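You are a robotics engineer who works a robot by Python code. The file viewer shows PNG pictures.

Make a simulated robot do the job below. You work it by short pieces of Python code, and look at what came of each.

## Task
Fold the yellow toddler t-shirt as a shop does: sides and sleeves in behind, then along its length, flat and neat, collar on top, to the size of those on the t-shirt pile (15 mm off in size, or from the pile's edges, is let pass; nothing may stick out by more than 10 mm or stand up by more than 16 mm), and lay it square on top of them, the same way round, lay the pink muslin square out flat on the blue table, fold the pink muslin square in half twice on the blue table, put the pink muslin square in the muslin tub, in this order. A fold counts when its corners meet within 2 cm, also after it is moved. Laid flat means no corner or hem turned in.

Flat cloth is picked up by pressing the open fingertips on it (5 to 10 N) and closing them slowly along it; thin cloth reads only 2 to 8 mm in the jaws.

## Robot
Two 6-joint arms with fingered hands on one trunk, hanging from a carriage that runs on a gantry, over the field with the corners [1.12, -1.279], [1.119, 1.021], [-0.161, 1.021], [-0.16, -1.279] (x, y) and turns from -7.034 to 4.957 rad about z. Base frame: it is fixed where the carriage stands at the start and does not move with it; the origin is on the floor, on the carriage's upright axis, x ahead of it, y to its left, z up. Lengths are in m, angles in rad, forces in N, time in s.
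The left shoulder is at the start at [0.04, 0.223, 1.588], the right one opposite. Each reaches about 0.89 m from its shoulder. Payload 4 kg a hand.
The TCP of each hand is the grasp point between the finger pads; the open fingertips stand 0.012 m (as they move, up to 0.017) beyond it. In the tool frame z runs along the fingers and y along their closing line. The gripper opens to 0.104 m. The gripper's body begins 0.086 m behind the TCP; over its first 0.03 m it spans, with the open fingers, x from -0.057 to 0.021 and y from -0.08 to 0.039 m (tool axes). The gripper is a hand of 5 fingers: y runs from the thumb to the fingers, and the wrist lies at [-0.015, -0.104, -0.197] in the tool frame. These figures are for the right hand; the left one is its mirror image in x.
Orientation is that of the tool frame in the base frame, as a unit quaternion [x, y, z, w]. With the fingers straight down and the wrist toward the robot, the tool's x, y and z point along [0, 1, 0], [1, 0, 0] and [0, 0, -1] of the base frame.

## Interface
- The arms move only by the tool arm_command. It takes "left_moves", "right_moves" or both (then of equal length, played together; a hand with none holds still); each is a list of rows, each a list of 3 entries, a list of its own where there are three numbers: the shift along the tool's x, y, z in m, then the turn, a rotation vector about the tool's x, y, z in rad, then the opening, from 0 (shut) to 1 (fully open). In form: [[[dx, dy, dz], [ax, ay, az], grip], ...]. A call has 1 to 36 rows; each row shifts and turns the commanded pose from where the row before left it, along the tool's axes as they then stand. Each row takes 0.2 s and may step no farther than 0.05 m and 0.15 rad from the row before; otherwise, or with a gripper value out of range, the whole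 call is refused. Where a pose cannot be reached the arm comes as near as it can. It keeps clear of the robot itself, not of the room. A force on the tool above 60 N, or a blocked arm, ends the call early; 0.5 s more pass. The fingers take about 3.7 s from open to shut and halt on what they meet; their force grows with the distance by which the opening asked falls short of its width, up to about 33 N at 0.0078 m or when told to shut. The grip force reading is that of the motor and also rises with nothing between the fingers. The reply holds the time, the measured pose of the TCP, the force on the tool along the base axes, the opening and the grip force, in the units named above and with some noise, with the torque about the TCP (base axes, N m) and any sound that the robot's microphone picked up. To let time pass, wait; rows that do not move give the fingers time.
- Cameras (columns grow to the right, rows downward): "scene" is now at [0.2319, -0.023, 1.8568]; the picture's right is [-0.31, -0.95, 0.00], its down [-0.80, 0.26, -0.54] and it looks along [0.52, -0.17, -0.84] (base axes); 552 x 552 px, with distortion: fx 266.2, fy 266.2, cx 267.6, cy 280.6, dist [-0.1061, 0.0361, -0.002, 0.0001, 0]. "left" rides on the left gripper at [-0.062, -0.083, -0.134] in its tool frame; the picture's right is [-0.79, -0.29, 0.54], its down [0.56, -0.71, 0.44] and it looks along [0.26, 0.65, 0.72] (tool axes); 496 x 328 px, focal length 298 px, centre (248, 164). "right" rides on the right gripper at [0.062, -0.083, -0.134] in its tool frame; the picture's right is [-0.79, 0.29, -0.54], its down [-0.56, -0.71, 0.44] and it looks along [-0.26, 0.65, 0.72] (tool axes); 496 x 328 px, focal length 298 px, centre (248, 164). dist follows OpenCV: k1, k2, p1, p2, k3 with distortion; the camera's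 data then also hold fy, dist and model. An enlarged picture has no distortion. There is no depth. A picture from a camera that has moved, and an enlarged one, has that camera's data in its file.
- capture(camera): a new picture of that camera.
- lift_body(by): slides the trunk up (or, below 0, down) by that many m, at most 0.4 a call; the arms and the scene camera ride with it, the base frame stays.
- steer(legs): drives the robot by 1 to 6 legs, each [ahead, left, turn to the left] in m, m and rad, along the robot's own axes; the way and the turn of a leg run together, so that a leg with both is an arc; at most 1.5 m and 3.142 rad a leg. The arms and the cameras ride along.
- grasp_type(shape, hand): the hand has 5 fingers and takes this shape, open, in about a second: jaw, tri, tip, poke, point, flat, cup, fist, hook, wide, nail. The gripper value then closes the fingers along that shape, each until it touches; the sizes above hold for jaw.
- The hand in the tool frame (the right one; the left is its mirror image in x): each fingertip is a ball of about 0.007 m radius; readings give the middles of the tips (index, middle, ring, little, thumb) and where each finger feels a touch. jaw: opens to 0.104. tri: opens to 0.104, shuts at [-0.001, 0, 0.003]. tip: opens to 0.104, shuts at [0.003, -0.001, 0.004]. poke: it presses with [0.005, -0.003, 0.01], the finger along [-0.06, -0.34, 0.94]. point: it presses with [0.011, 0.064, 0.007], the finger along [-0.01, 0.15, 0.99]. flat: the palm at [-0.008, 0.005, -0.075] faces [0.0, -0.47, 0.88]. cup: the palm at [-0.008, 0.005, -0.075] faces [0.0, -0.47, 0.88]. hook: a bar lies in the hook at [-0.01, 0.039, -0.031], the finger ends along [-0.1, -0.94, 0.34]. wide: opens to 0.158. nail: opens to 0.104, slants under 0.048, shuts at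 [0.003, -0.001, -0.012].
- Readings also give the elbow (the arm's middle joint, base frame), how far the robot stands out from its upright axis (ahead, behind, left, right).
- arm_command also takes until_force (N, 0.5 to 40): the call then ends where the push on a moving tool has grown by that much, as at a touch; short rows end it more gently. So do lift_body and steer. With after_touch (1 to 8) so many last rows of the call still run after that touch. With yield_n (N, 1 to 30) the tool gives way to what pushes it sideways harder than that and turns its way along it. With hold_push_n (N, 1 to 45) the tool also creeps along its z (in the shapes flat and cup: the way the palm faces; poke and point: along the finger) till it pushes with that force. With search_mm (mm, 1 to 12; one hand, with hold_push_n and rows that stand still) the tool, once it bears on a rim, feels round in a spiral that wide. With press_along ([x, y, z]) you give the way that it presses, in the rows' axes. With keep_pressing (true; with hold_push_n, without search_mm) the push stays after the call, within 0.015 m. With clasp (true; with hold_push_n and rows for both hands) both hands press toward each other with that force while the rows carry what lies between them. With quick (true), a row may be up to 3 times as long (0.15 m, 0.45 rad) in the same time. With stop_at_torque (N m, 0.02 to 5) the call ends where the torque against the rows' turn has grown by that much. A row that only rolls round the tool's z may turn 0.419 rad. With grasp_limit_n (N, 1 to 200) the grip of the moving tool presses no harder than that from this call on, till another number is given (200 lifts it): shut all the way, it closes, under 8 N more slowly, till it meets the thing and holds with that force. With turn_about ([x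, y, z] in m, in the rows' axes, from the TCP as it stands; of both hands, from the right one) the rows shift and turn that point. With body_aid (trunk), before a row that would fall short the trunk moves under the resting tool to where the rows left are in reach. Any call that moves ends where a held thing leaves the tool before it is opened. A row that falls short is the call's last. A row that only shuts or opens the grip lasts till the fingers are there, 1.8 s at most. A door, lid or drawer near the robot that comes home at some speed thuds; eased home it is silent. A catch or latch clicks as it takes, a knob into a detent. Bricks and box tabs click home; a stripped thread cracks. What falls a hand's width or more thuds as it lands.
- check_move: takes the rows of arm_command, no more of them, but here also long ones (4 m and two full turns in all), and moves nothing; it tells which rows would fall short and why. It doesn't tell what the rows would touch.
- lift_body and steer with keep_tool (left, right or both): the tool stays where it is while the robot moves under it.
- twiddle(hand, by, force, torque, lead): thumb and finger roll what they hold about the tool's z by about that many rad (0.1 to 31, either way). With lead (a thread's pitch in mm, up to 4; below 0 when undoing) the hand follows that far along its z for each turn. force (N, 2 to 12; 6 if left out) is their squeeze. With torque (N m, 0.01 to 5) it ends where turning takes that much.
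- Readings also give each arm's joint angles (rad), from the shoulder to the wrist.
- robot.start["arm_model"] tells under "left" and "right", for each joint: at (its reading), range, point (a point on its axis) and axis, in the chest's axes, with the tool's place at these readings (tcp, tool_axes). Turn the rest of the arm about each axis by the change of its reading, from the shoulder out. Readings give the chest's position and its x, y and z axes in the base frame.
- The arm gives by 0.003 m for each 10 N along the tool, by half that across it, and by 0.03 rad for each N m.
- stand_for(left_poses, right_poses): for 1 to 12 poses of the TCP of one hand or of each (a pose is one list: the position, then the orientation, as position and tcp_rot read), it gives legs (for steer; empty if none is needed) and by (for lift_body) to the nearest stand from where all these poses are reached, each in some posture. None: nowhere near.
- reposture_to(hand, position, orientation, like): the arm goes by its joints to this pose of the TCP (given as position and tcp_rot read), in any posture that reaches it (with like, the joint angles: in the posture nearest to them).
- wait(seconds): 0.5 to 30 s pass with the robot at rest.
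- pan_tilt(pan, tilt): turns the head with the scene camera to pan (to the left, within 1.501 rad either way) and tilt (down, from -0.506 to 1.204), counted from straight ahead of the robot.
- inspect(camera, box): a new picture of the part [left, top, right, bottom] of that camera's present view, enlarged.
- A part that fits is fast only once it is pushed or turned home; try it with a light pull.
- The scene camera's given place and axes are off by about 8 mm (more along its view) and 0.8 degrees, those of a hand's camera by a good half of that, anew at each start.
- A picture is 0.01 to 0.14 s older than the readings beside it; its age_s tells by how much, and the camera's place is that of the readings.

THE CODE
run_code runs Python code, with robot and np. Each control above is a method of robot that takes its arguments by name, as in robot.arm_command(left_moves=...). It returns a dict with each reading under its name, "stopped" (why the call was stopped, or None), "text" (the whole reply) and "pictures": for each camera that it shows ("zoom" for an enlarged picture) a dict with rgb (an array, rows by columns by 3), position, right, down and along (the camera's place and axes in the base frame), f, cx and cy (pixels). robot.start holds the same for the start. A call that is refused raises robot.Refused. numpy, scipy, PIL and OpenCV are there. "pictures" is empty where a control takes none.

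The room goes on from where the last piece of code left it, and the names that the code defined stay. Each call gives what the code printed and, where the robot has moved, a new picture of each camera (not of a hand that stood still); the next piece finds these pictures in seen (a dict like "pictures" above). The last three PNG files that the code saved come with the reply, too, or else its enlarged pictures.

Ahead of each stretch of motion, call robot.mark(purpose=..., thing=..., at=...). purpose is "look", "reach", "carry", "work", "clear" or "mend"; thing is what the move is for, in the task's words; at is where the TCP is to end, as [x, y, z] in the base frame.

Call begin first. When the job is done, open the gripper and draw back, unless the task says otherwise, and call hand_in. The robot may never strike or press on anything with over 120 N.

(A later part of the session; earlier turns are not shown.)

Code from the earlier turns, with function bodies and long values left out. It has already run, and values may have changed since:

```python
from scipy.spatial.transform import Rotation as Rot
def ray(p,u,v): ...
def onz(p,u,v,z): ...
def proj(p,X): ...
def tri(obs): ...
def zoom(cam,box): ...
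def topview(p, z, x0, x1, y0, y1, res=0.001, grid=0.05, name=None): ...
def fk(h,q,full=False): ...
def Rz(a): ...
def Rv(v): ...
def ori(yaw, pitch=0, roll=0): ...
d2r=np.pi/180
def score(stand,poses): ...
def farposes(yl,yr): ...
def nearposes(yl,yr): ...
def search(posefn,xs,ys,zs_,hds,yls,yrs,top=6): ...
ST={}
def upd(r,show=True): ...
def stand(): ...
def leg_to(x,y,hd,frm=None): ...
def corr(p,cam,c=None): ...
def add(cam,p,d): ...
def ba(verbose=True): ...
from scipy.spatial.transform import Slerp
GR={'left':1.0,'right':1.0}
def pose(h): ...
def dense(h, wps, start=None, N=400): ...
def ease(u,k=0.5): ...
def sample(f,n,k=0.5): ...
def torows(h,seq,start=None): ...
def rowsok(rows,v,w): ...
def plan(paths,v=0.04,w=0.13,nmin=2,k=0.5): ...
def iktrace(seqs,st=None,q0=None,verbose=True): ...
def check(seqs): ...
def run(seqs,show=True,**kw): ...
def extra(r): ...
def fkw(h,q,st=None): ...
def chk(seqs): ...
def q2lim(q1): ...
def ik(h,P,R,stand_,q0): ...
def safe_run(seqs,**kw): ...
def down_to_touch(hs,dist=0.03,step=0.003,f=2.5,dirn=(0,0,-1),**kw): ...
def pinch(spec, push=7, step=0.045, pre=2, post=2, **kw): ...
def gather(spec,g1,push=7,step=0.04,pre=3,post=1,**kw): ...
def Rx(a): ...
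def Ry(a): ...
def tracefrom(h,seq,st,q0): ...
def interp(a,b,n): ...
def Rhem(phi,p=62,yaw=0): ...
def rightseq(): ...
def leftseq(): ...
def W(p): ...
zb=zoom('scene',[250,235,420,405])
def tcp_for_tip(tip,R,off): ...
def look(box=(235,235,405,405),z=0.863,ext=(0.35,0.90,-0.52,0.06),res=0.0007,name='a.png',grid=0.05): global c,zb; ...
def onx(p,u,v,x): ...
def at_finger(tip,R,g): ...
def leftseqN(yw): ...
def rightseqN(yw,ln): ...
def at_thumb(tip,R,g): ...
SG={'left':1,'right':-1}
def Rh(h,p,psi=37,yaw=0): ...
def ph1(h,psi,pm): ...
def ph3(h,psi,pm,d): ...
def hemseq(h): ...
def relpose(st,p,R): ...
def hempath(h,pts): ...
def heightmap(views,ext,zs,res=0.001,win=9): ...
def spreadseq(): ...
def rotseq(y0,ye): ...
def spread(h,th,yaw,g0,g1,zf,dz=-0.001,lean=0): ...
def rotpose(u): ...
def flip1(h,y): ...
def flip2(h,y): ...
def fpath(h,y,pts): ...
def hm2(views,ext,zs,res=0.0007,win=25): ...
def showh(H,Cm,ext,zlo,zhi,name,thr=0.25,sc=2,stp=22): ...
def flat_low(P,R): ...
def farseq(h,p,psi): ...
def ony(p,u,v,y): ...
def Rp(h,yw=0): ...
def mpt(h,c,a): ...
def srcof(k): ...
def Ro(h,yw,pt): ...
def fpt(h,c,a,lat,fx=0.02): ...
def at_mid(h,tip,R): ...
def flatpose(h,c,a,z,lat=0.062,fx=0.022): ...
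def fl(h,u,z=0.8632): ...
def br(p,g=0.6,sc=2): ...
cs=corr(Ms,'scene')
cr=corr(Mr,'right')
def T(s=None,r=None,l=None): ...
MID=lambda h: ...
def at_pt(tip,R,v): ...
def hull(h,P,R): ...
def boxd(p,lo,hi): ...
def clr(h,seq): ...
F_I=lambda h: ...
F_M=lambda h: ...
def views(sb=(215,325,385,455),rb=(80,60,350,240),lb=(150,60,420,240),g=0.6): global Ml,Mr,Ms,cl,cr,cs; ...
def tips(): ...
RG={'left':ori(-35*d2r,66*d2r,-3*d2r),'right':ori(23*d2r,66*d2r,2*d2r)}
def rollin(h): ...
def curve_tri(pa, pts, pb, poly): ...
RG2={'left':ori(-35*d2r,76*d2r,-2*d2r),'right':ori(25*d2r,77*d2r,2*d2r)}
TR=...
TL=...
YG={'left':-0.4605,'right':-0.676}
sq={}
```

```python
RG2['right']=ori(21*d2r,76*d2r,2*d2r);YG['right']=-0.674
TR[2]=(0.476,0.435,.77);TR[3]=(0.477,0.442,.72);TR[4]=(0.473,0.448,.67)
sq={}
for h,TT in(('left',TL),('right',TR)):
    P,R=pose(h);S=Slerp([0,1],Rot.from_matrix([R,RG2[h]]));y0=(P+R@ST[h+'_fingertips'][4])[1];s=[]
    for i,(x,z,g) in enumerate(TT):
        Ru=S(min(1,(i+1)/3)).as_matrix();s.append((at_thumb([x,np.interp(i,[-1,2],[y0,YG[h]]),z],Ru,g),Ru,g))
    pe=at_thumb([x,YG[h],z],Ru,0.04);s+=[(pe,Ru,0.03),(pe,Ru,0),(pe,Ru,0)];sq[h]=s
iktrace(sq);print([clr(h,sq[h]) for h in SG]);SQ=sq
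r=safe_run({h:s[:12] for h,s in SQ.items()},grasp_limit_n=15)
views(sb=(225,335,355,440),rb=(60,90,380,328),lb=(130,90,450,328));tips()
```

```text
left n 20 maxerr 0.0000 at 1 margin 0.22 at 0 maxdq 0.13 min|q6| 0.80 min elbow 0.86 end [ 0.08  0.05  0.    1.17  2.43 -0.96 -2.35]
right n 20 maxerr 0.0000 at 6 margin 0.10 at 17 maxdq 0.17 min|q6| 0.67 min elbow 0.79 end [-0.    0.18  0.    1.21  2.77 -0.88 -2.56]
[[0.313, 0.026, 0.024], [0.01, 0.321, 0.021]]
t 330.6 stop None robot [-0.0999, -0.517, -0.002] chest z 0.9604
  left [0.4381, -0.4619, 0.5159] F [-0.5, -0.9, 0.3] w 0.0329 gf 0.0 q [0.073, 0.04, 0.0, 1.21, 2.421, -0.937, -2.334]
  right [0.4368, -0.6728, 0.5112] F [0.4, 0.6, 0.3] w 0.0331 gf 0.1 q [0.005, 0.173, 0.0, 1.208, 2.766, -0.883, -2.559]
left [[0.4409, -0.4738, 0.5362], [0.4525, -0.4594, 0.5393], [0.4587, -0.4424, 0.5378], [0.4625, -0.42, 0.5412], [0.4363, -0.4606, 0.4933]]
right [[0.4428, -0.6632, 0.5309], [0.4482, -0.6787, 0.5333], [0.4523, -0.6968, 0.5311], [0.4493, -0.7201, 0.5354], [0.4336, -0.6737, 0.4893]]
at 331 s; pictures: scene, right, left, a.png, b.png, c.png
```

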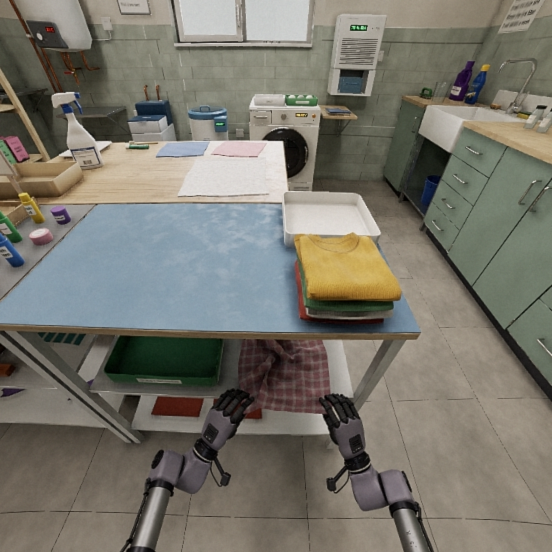

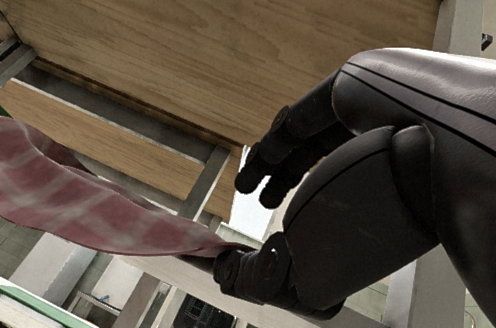

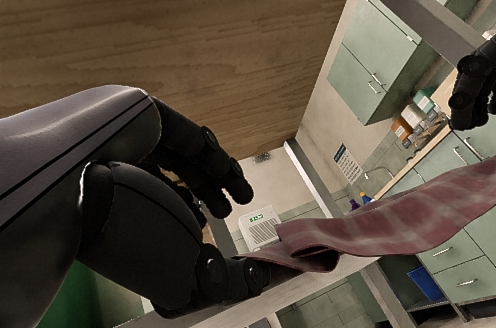

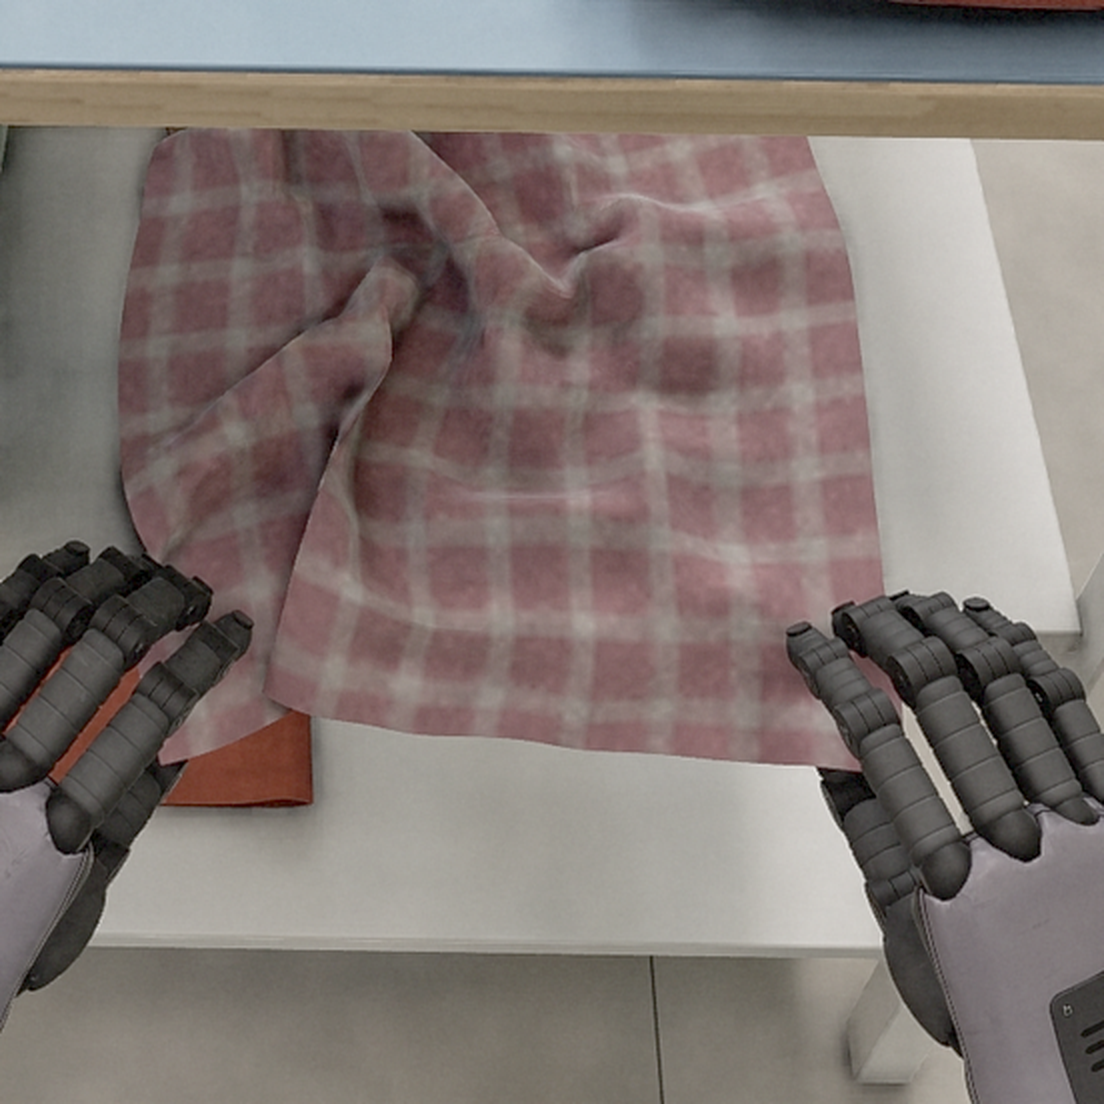

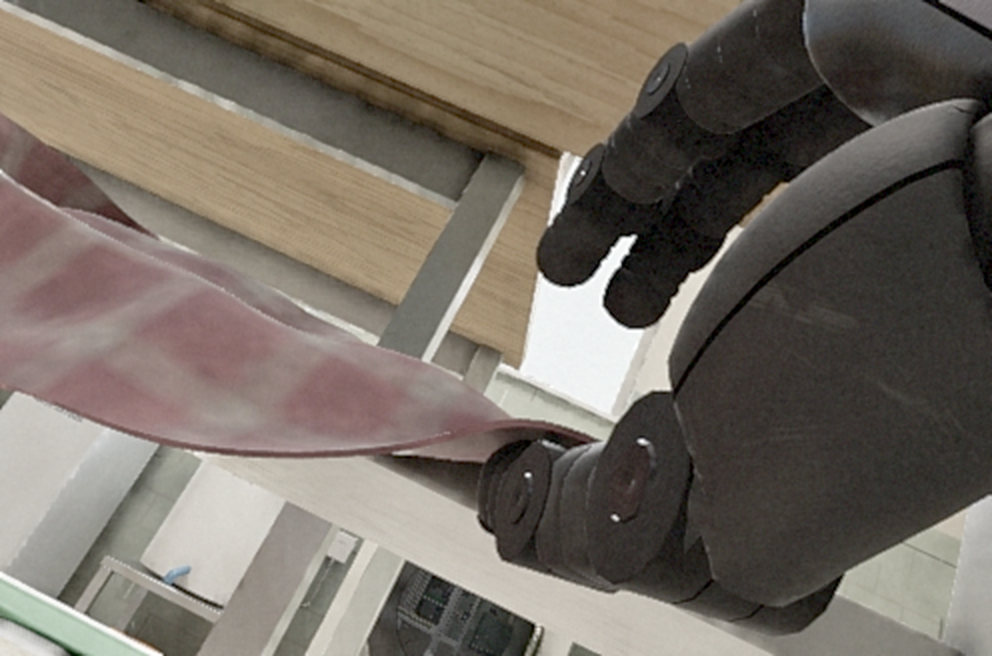

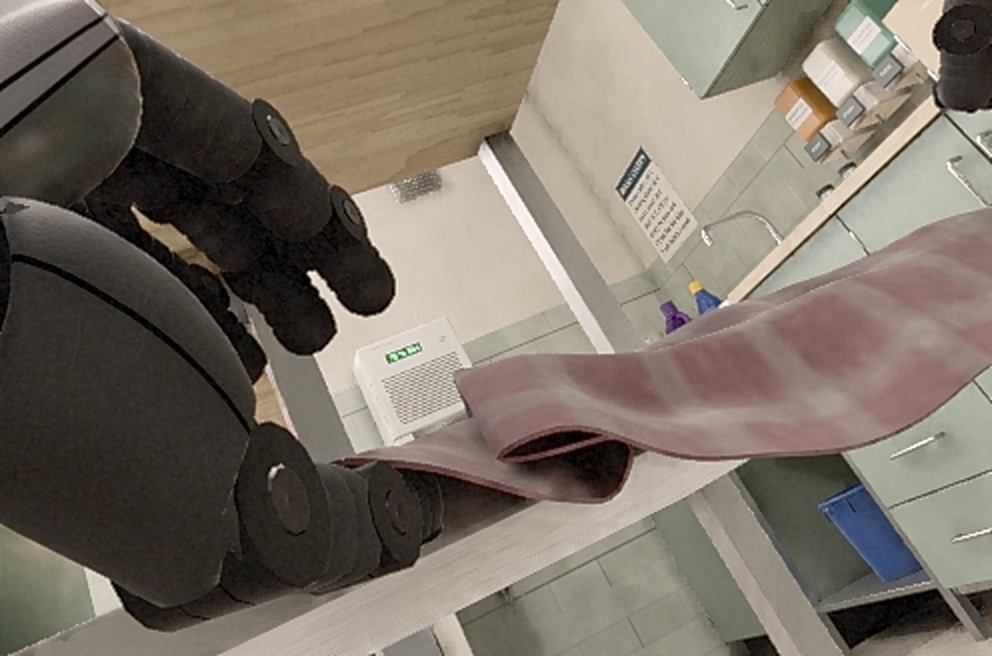

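```python
r=safe_run({h:s[12:] for h,s in SQ.items()},grasp_limit_n=15);extra(r)
views(sb=(225,335,355,440),rb=(100,140,340,328),lb=(150,140,400,328));tips()
```

```text
t 334.0 stop None robot [-0.0999, -0.517, -0.002] chest z 0.9605
  left [0.4359, -0.4603, 0.5083] F [-0.8, -1.0, 0.6] w 0.0041 gf 15.0 q [0.086, 0.047, 0.0, 1.166, 2.433, -0.97, -2.349]
  right [0.433, -0.6751, 0.5086] F [0.3, 0.5, 0.3] w 0.003 gf 14.8 q [-0.005, 0.178, 0.0, 1.218, 2.766, -0.878, -2.559]
   | left_mean force: [-0.8, -0.95, 0.52]
   | left_fingertips: [[-0.005, 0.0073, 0.0028], [0.0098, 0.0088, 0.0029], [0.0262, 0.0042, 0.0], [0.0441, 0.006, -0.0124], [0.001, -0.0038, 0.0008]]
   | right_mean force: [0.32, 0.48, 0.35]
   | right_fingertips: [[0.006, 0.0074, 0.0045], [-0.0098, 0.0086, 0.0044], [-0.0261, 0.0029, 0.0002], [-0.0438, 0.0045, -0.0123], [-0.0012, -0.0043, 0.001]]
   | left joints allow a turn about the tool's z of: [1.92, -1.571]
   | right joints allow a turn about the tool's z of: [0.175, -2.269]
left [[0.4364, -0.467, 0.5147], [0.4458, -0.4555, 0.5161], [0.4526, -0.44, 0.5123], [0.4541, -0.4187, 0.517], [0.4364, -0.4594, 0.5044]]
right [[0.4364, -0.6672, 0.5147], [0.4427, -0.6817, 0.5158], [0.444, -0.6988, 0.5112], [0.44, -0.7197, 0.5157], [0.4334, -0.6762, 0.5042]]
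at 334 s; pictures: scene, right, left, a.png, b.png, c.png
```

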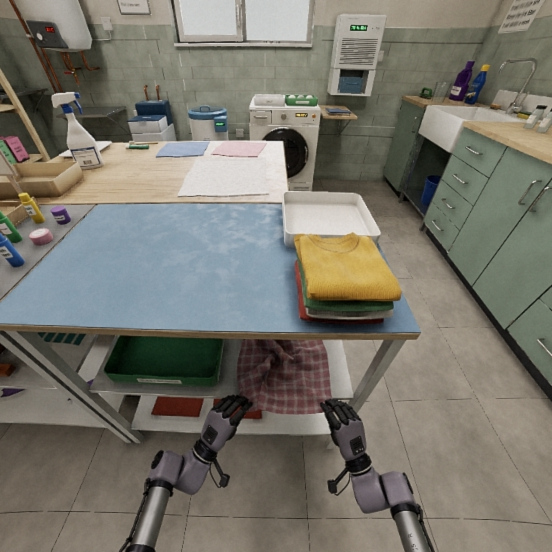

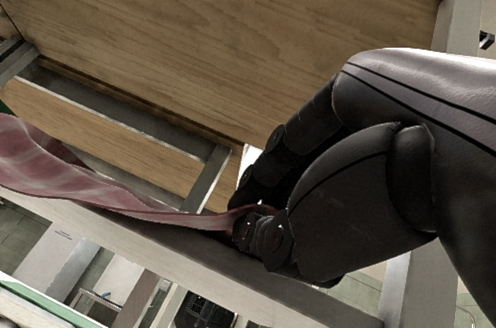

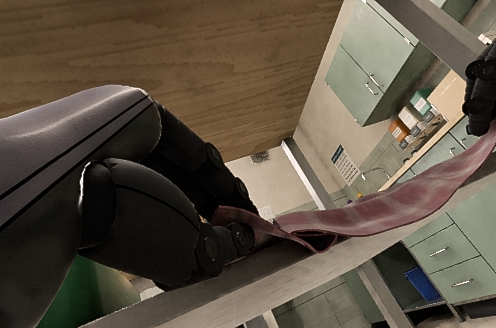

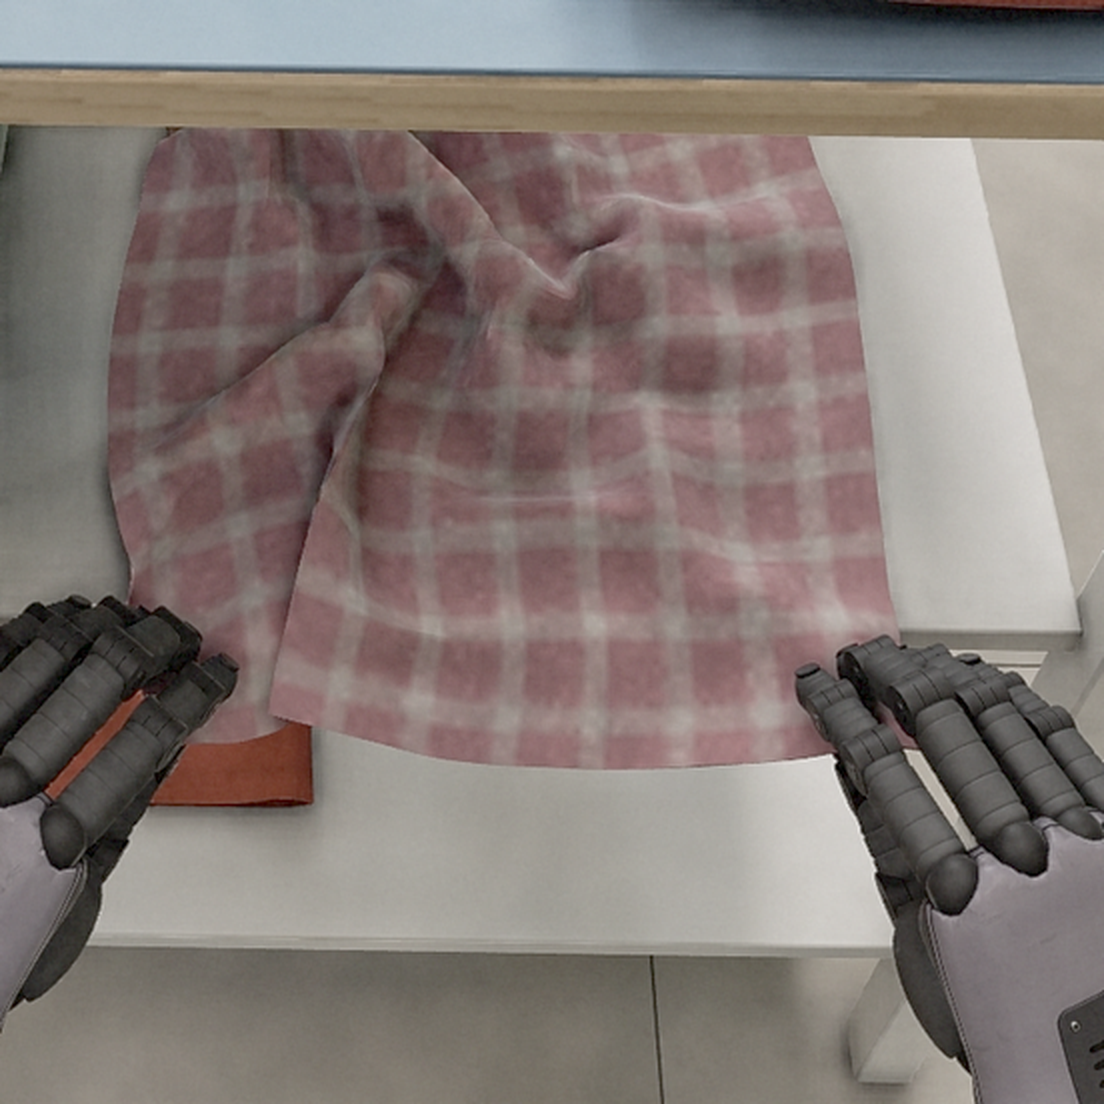

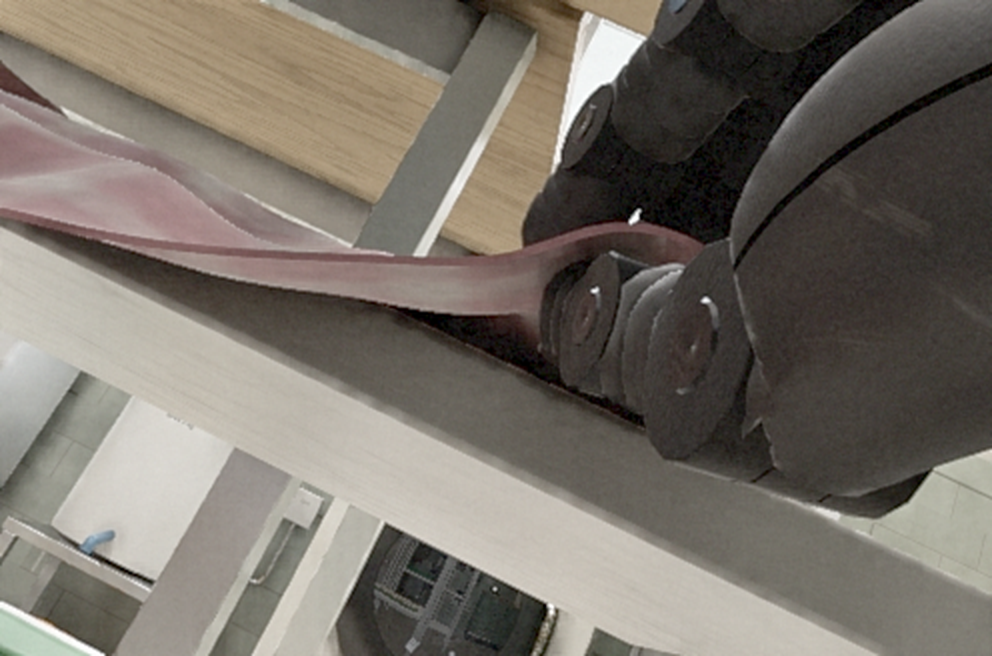

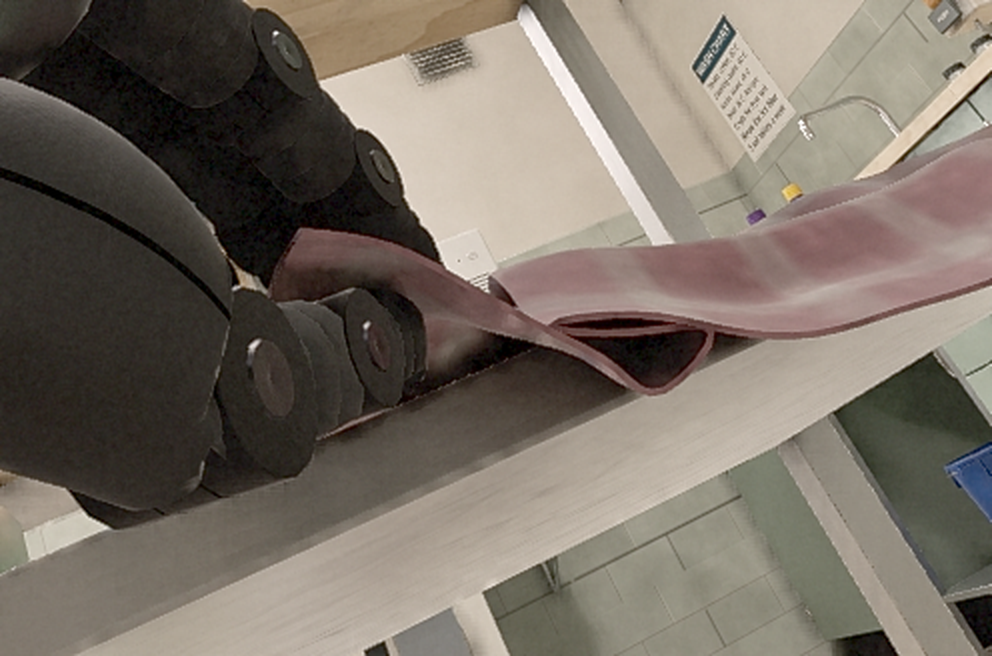

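```python
RGR={h:pose(h)[1] for h in SG}
robot.mark(purpose='carry',thing='pink muslin square, out of the shelf',at=[0.36,-0.665,0.64])
paths={'left':[(np.array([0.412,-0.445,0.535]),RGR['left'],0),(np.array([0.36,-0.39,0.64]),Ry(12*d2r)@RGR['left'],0)],
       'right':[(np.array([0.410,-0.672,0.535]),RGR['right'],0),(np.array([0.36,-0.668,0.64]),Rz(5*d2r)@Ry(12*d2r)@RGR['right'],0)]}
sq=plan(paths,v=0.02,w=0.1);iktrace(sq)
r=safe_run(sq)
Ms=zoom('scene',[190,330,390,480]);cs=corr(Ms,'scene');br(Ms,0.7).save('a.png')
```

```text
left n 11 maxerr 0.0000 at 1 margin 0.25 at 0 maxdq 0.13 min|q6| 0.45 min elbow 1.17 end [-0.31  0.25  0.    2.14  1.84 -0.45 -1.35]
right n 11 maxerr 0.0000 at 6 margin 0.09 at 1 maxdq 0.29 min|q6| 0.32 min elbow 1.22 end [-0.37  0.19  0.    2.22  1.61 -0.34 -1.25]
t 336.8 stop None robot [-0.0999, -0.517, -0.002] chest z 0.9605
  left [0.3599, -0.3894, 0.6403] F [-0.5, -1.0, 0.5] w 0.0041 gf 14.8 q [-0.311, 0.257, 0.0, 2.149, 1.841, -0.445, -1.34]
  right [0.3604, -0.6676, 0.6399] F [0.6, 0.6, 0.3] w 0.0025 gf 14.3 q [-0.368, 0.195, 0.0, 2.217, 1.628, -0.335, -1.272]
at 337 s; pictures: scene, right, left, a.png
```

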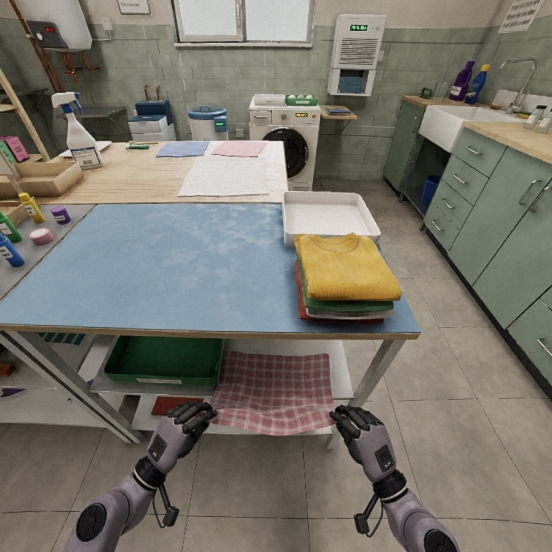

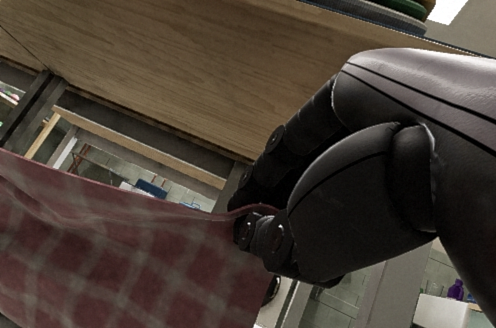

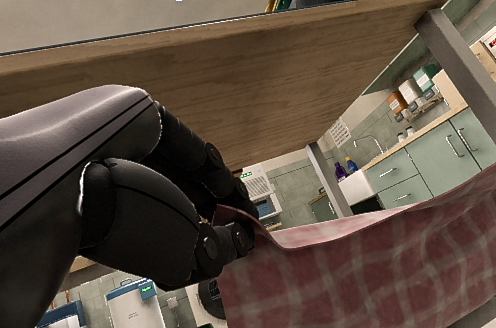

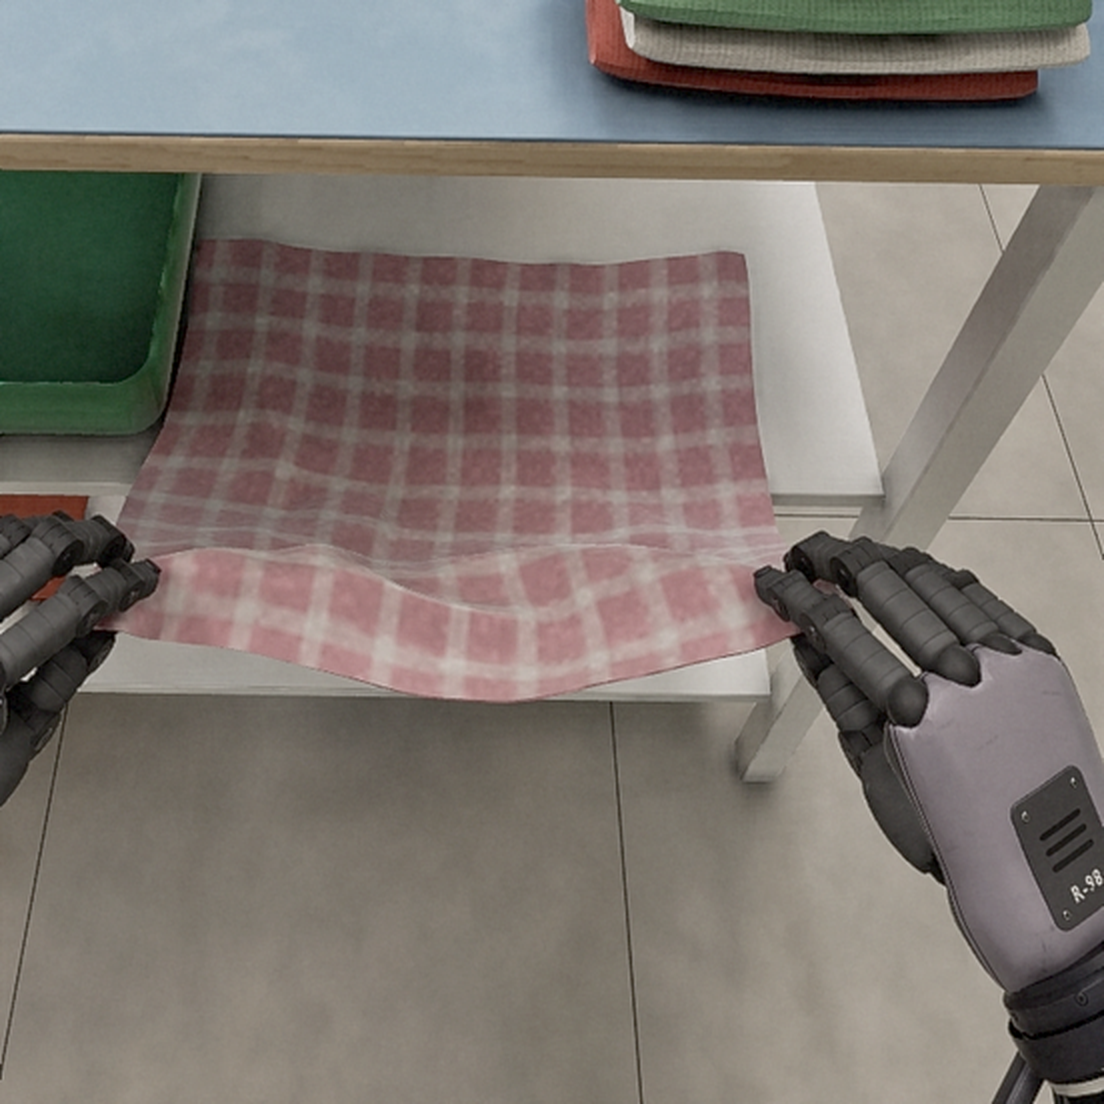

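```python
pts=[(197,240),(250,240),(400,257),(580,265),(745,253)]
Pp=[onz(cs,u/2,v/2,0.503) for u,v in pts];print(np.round(Pp,3),sum(np.linalg.norm(Pp[i+1]-Pp[i]) for i in range(4)))
print(onz(cs,170/2,405/2,0.503),onz(cs,757/2,420/2,0.503))
YM=-0.225;HWM=0.146
RGR['right']=Rz(5*d2r)@RGR['right']
def lay(h,pts,y=YM): return [(np.array([x,y+SG[h]*HWM,z]),Ry(d*d2r)@RGR[h],0) for x,z,d in pts]
LP=[(0.60,1.21,35),(0.78,1.20,40),(0.74,1.16,40),(0.62,1.04,35),(0.51,0.925,26),(0.468,0.874,21)]
for xr in (0.05,0.10,0.15):
  for zc in (1.35,1.40,1.45):
    print(xr,zc,[tracefrom(h,lay(h,LP),(xr,YM,0,zc),[0.2,0.2,0,2,1.5,-0.6,-1.2])[1].round(2) for h in SG])
Q,M=tracefrom('right',lay('right',LP),(0.1,YM,0,1.4),[0.2,0.2,0,2,1.5,-0.6,-1.2]);print(Q.round(2))
```

```text
[[ 0.61  -0.372  0.503]
 [ 0.611 -0.405  0.503]
 [ 0.601 -0.498  0.503]
 [ 0.598 -0.608  0.503]
 [ 0.608 -0.71   0.503]] 0.33891615670462005
[ 0.5048 -0.3716  0.503 ] [ 0.5027 -0.7004  0.503 ]
0.05 1.35 [array([0.21, 0.39, 0.34, 0.29, 0.41, 0.47]), array([0.09, 0.29, 0.22, 0.14, 0.28, 0.37])]
0.05 1.4 [array([0.26, 0.37, 0.32, 0.3 , 0.43, 0.44]), array([0.09, 0.27, 0.21, 0.16, 0.31, 0.37])]
0.05 1.45 [array([0.29, 0.35, 0.31, 0.31, 0.42, 0.38]), array([0.11, 0.25, 0.2 , 0.19, 0.36, 0.28])]
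0.1 1.35 [array([0.04, 0.35, 0.3 , 0.31, 0.36, 0.41]), array([0.  , 0.23, 0.17, 0.13, 0.28, 0.34])]
0.1 1.4 [array([0.1 , 0.32, 0.28, 0.32, 0.45, 0.37]), array([0.05, 0.21, 0.16, 0.16, 0.29, 0.27])]
0.1 1.45 [array([0.17, 0.31, 0.28, 0.33, 0.44, 0.33]), array([0.09, 0.19, 0.16, 0.18, 0.39, 0.23])]
0.15 1.35 [array([-0.3 ,  0.32,  0.29,  0.23,  0.33,  0.28]), array([-0.46,  0.18,  0.12,  0.12,  0.22,  0.18])]
0.15 1.4 [array([-0.13,  0.29,  0.28,  0.34,  0.45,  0.29]), array([-0.28,  0.15,  0.12,  0.15,  0.29,  0.18])]
0.15 1.45 [array([0.03, 0.28, 0.27, 0.35, 0.46, 0.28]), array([-0.05,  0.15,  0.13,  0.18,  0.41,  0.17])]
[[ 0.07 -0.14  0.    2.46  0.44 -1.22 -0.1 ]
 [ 0.51 -0.06  0.    1.8   0.47 -1.06 -0.08]
 [ 0.36 -0.06  0.    1.91  0.48 -1.03 -0.11]
 [-0.13 -0.04  0.    2.08  0.72 -0.7  -0.42]
 [-0.44  0.19  0.    1.91  1.99 -0.39 -1.62]
 [-0.44  0.22  0.    1.59  2.59 -0.65 -2.27]]
at 337 s; pictures: none, as the robot has not moved
```

```python
for xr in (0.05,0.10,0.15):
  for zc in (1.47,1.50):
    LPx=[(xr+0.45,1.205,28)]+LP[1:]
    print(xr,zc,[tracefrom(h,lay(h,LPx),(xr,YM,0,zc),[0.0,0.2,0,2.2,1.0,-0.6,-0.8])[1].round(2) for h in SG])
Q,M=tracefrom('right',lay('right',[(0.55,1.205,28)]+LP[1:]),(0.1,YM,0,1.49),[0.0,0.2,0,2.2,1.0,-0.6,-0.8]);print(Q.round(2))
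```

```text
0.05 1.47 [array([0.1 , 0.35, 0.31, 0.32, 0.41, 0.36]), array([0.05, 0.25, 0.19, 0.2 , 0.37, 0.25])]
0.05 1.5 [array([0.17, 0.35, 0.31, 0.33, 0.4 , 0.32]), array([0.12, 0.24, 0.2 , 0.22, 0.36, 0.22])]
0.1 1.47 [array([0.1 , 0.3 , 0.28, 0.34, 0.43, 0.32]), array([0.05, 0.19, 0.16, 0.2 , 0.38, 0.21])]
0.1 1.5 [array([0.17, 0.3 , 0.28, 0.34, 0.42, 0.31]), array([0.12, 0.18, 0.17, 0.22, 0.37, 0.19])]
0.15 1.47 [array([0.1 , 0.28, 0.28, 0.36, 0.44, 0.28]), array([0.05, 0.15, 0.14, 0.2 , 0.37, 0.17])]
0.15 1.5 [array([0.17, 0.28, 0.28, 0.37, 0.41, 0.28]), array([0.12, 0.15, 0.15, 0.22, 0.32, 0.16])]
[[-0.32 -0.06  0.    2.42  0.72 -0.74 -0.43]
 [ 0.4  -0.04  0.    1.68  0.56 -0.86 -0.22]
 [ 0.26 -0.04  0.    1.76  0.6  -0.81 -0.27]
 [-0.14  0.01  0.    1.84  1.03 -0.52 -0.74]
 [-0.29  0.19  0.    1.43  2.44 -0.62 -2.14]
 [-0.22  0.17  0.    1.03  2.66 -0.97 -2.47]]
at 337 s; pictures: none, as the robot has not moved
```

```python
robot.mark(purpose='carry',thing='pink muslin square, up to the blue table',at=[0.52,-0.371,1.205])
sq=plan({h:lay(h,[(0.348,0.675,26)],y=-0.519) for h in SG},v=0.02,w=0.08);iktrace(sq)
r=safe_run(sq)
r=upd(robot.lift_body(by=0.39));assert r['stopped'] is None
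r=upd(robot.lift_body(by=0.14));assert r['stopped'] is None
r=upd(robot.pan_tilt(pan=0,tilt=1.10),False)
```

```text
left n 4 maxerr 0.0000 at 1 margin 0.15 at 3 maxdq 0.28 min|q6| 0.45 min elbow 2.15 end [-0.32  0.18  0.    2.36  1.05 -0.6  -0.47]
right n 4 maxerr 0.0000 at 1 margin 0.10 at 3 maxdq 0.29 min|q6| 0.34 min elbow 2.22 end [-0.34 -0.04  0.    2.41  0.77 -0.68 -0.48]
t 338.6 stop None robot [-0.0999, -0.517, -0.002] chest z 0.9604
  left [0.3473, -0.3741, 0.6745] F [-1.0, -1.4, 0.3] w 0.0041 gf 15.2 q [-0.326, 0.18, 0.0, 2.367, 1.047, -0.597, -0.475]
  right [0.3476, -0.6655, 0.675] F [0.3, 0.9, 0.2] w 0.0025 gf 15.1 q [-0.342, -0.037, 0.0, 2.416, 0.77, -0.689, -0.466]
t 344.0 stop None robot [-0.0999, -0.517, -0.002] chest z 1.3505
  left [0.3483, -0.3732, 1.0639] F [-0.8, -1.1, 0.4] w 0.0041 gf 14.7 q [-0.325, 0.18, 0.0, 2.363, 1.051, -0.597, -0.478]
  right [0.3479, -0.6652, 1.0643] F [0.2, 0.5, -0.2] w 0.0025 gf 15.3 q [-0.344, -0.033, 0.0, 2.414, 0.771, -0.686, -0.468]
t 346.4 stop None robot [-0.0999, -0.517, -0.002] chest z 1.4905
  left [0.3483, -0.3732, 1.204] F [-1.0, -1.2, 0.7] w 0.0041 gf 15.3 q [-0.325, 0.182, 0.0, 2.363, 1.051, -0.595, -0.478]
  right [0.3479, -0.6654, 1.204] F [0.2, 0.7, 0.1] w 0.0025 gf 15.3 q [-0.344, -0.031, 0.0, 2.414, 0.773, -0.684, -0.469]
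at 348 s; pictures: scene, right, left
```

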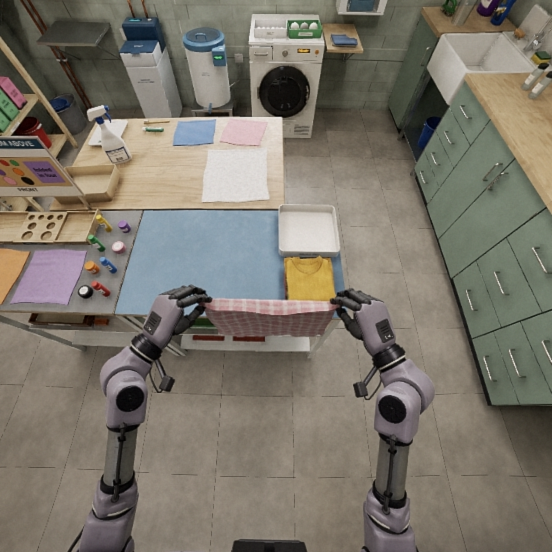

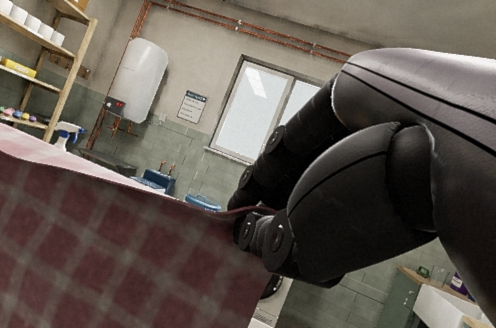

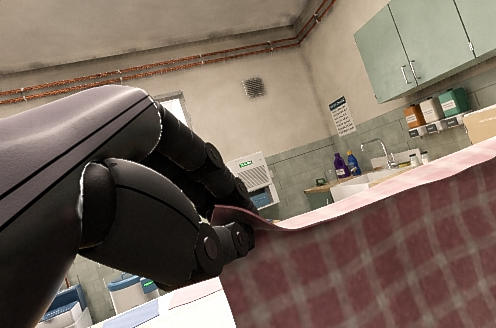

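```python
print(stand(),pose('left')[0],pose('right')[0],GR,ST['time_s'])
Ms=zoom('scene',[185,250,365,370]);cs=corr(Ms,'scene');br(Ms,0.8).save('a.png');print(Ms['position'])
for uv in [(330,690),(550,720),(780,690)]: print([onx(cs,uv[0]/2,uv[1]/2,x).round(3) for x in (0.35,0.37,0.39)])
```

```text
(-0.0999, -0.517, -0.002, 1.4905) [ 0.3483 -0.3733  1.2047] [ 0.3479 -0.6653  1.2049] {'left': 0.0, 'right': 0.0} 347.9
[ 0.1287 -0.5175  1.7523]
[array([ 0.35 , -0.42 ,  0.936]), array([ 0.37 , -0.412,  0.863]), array([ 0.39 , -0.404,  0.791])]
[array([ 0.35 , -0.536,  0.883]), array([ 0.37 , -0.538,  0.806]), array([ 0.39 , -0.541,  0.728])]
[array([ 0.35 , -0.652,  0.951]), array([ 0.37 , -0.665,  0.88 ]), array([ 0.39 , -0.677,  0.809])]
at 348 s; pictures: a.png
```

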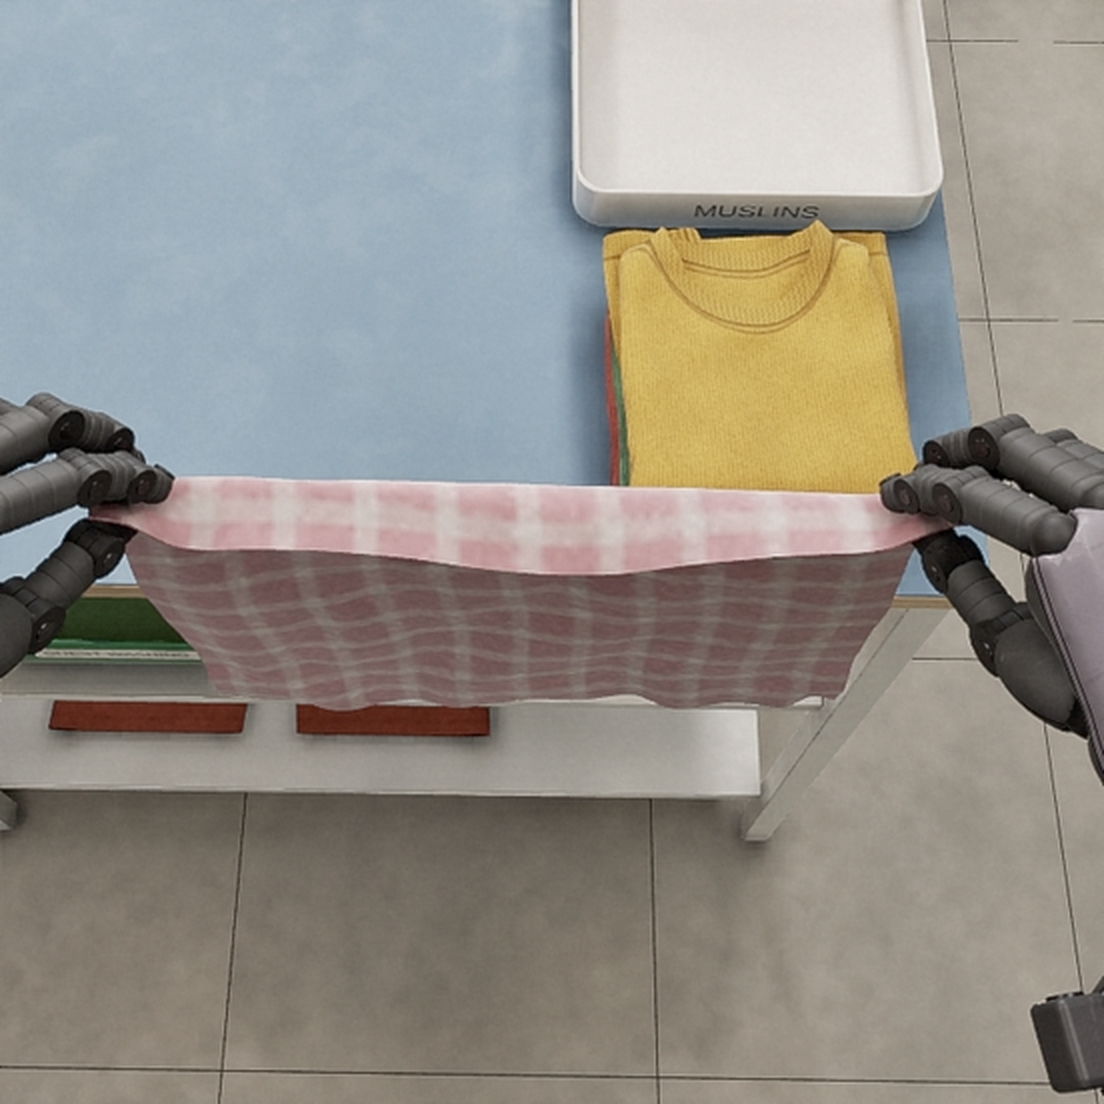

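```python
robot.mark(purpose='carry',thing='pink muslin square, over the blue table',at=[0.78,-0.371,1.2])
l1=leg_to(-0.08,-0.34,0);l2=leg_to(0.07,YM,0,frm=(-0.08,-0.34,0))
r=upd(robot.steer(legs=[l1,l2]));assert r['stopped'] is None
sq=plan({h:lay(h,[(0.66,1.207,33),(0.79,1.20,40)]) for h in SG},v=0.025,w=0.08,k=0.8);iktrace(sq)
r=safe_run(sq)
Ms=zoom('scene',[180,160,360,340]);cs=corr(Ms,'scene');br(Ms,0.8).save('a.png')
```

```text
t 350.7 stop None robot [0.0706, -0.2272, -0.005] chest z 1.4905
  left [0.5169, -0.0824, 1.2049] F [-0.6, -1.0, 0.3] w 0.0041 gf 15.0 q [-0.325, 0.18, 0.0, 2.365, 1.049, -0.597, -0.475]
  right [0.5164, -0.3745, 1.205] F [0.2, 0.7, 0.0] w 0.0025 gf 15.1 q [-0.342, -0.033, 0.0, 2.416, 0.771, -0.686, -0.466]
left n 16 maxerr 0.0000 at 10 margin 0.16 at 0 maxdq 0.09 min|q6| 0.60 min elbow 1.43 end [ 0.55  0.07  0.    1.43  0.93 -0.83 -0.38]
right n 16 maxerr 0.0000 at 10 margin 0.11 at 0 maxdq 0.08 min|q6| 0.69 min elbow 1.49 end [ 0.52 -0.05  0.    1.49  0.59 -0.8  -0.27]
t 354.9 stop None robot [0.071, -0.2268, -0.005] chest z 1.4905
  left [0.7898, -0.0793, 1.1996] F [-0.5, -1.0, 0.4] w 0.0035 gf 15.1 q [0.55, 0.066, 0.0, 1.424, 0.934, -0.826, -0.387]
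  right [0.7899, -0.3716, 1.2003] F [0.1, 0.4, -0.2] w 0.0025 gf 15.4 q [0.52, -0.037, 0.0, 1.492, 0.604, -0.806, -0.267]
at 355 s; pictures: scene, right, left, a.png
```

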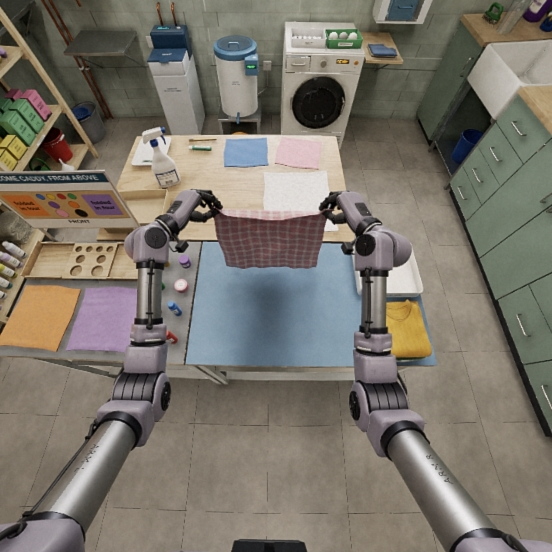

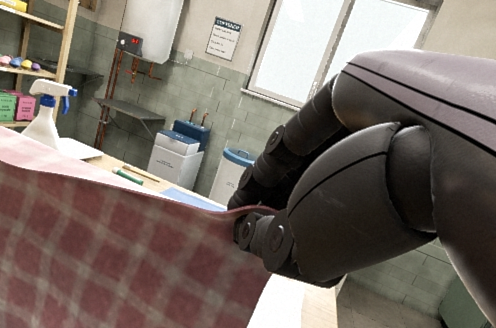

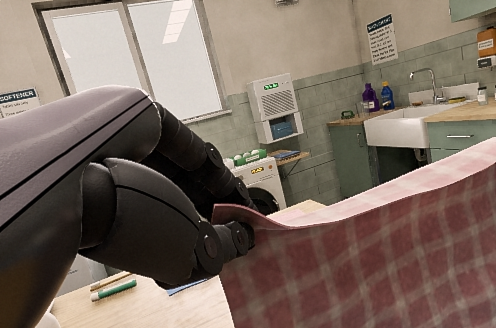

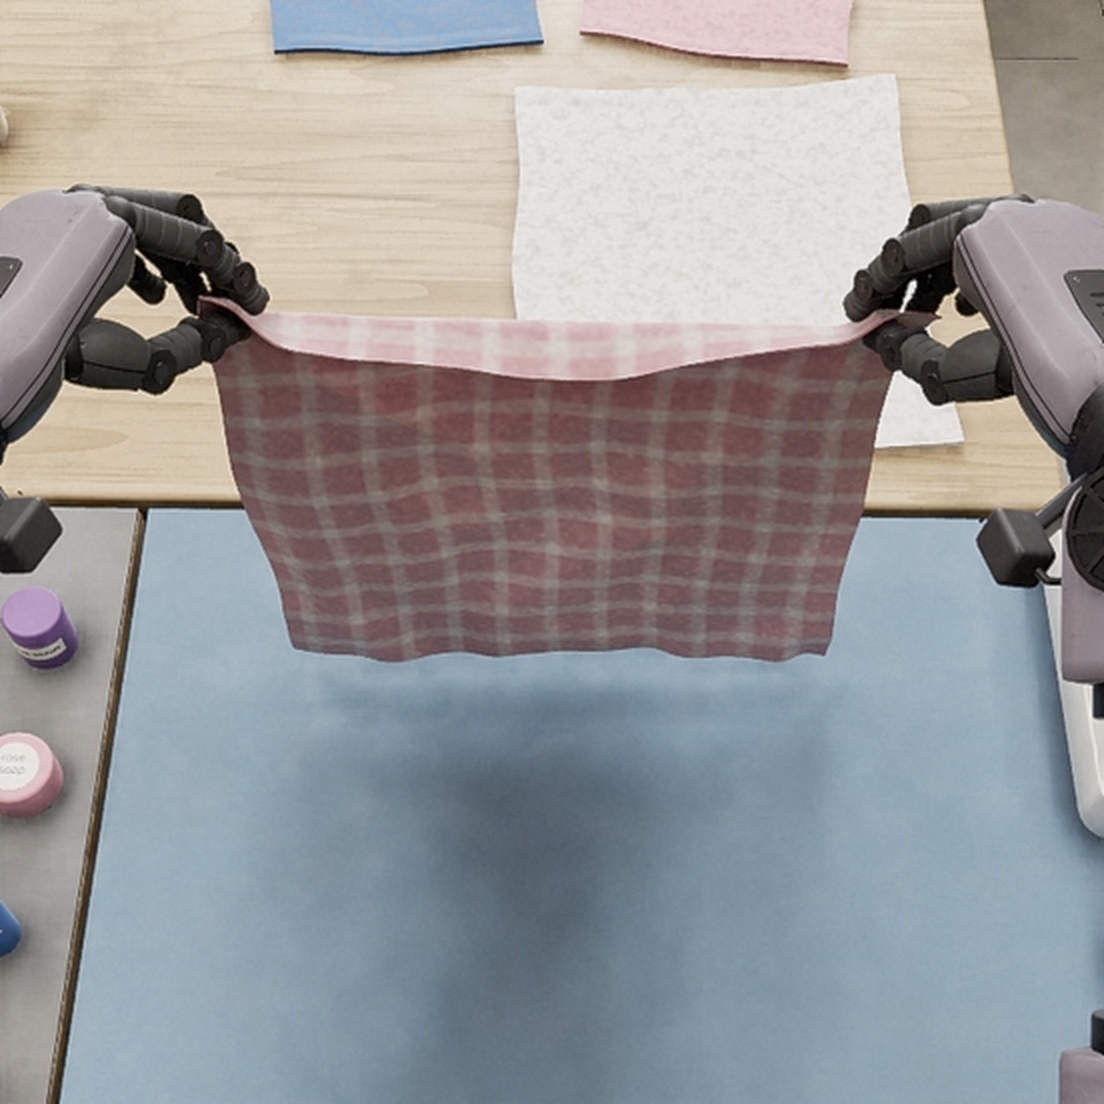

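```python
robot.mark(purpose='work',thing='pink muslin square, laid out flat on the blue table',at=[0.47,-0.371,0.876])
sq=plan({h:lay(h,[(0.783,1.174,40),(0.755,1.158,40),(0.715,1.135,39),(0.62,1.04,35),(0.53,0.945,28)]) for h in SG},v=0.02,w=0.08,k=0.3);iktrace(sq)
r=safe_run(sq)
look(box=(185,235,355,405),z=0.862,ext=(0.40,0.88,-0.46,0.02),res=0.0005,grid=0.05);br(zb,0.8).save('b.png')
```

```text
left n 22 maxerr 0.0000 at 13 margin 0.30 at 7 maxdq 0.13 min|q6| 0.58 min elbow 1.39 end [-0.14  0.22  0.    1.39  2.22 -0.7  -1.8 ]
right n 22 maxerr 0.0000 at 13 margin 0.16 at 7 maxdq 0.16 min|q6| 0.44 min elbow 1.48 end [-0.21  0.15  0.    1.51  2.16 -0.51 -1.85]
t 361.1 stop None robot [0.071, -0.2268, -0.005] chest z 1.4906
  left [0.5293, -0.0785, 0.9456] F [-0.5, -0.7, 0.2] w 0.0035 gf 15.1 q [-0.143, 0.22, 0.0, 1.395, 2.199, -0.693, -1.787]
  right [0.531, -0.3703, 0.9447] F [0.1, 0.4, 0.1] w 0.0025 gf 15.1 q [-0.206, 0.157, 0.0, 1.497, 2.183, -0.508, -1.871]
at 361 s; pictures: scene, right, left, a.png, b.png
```

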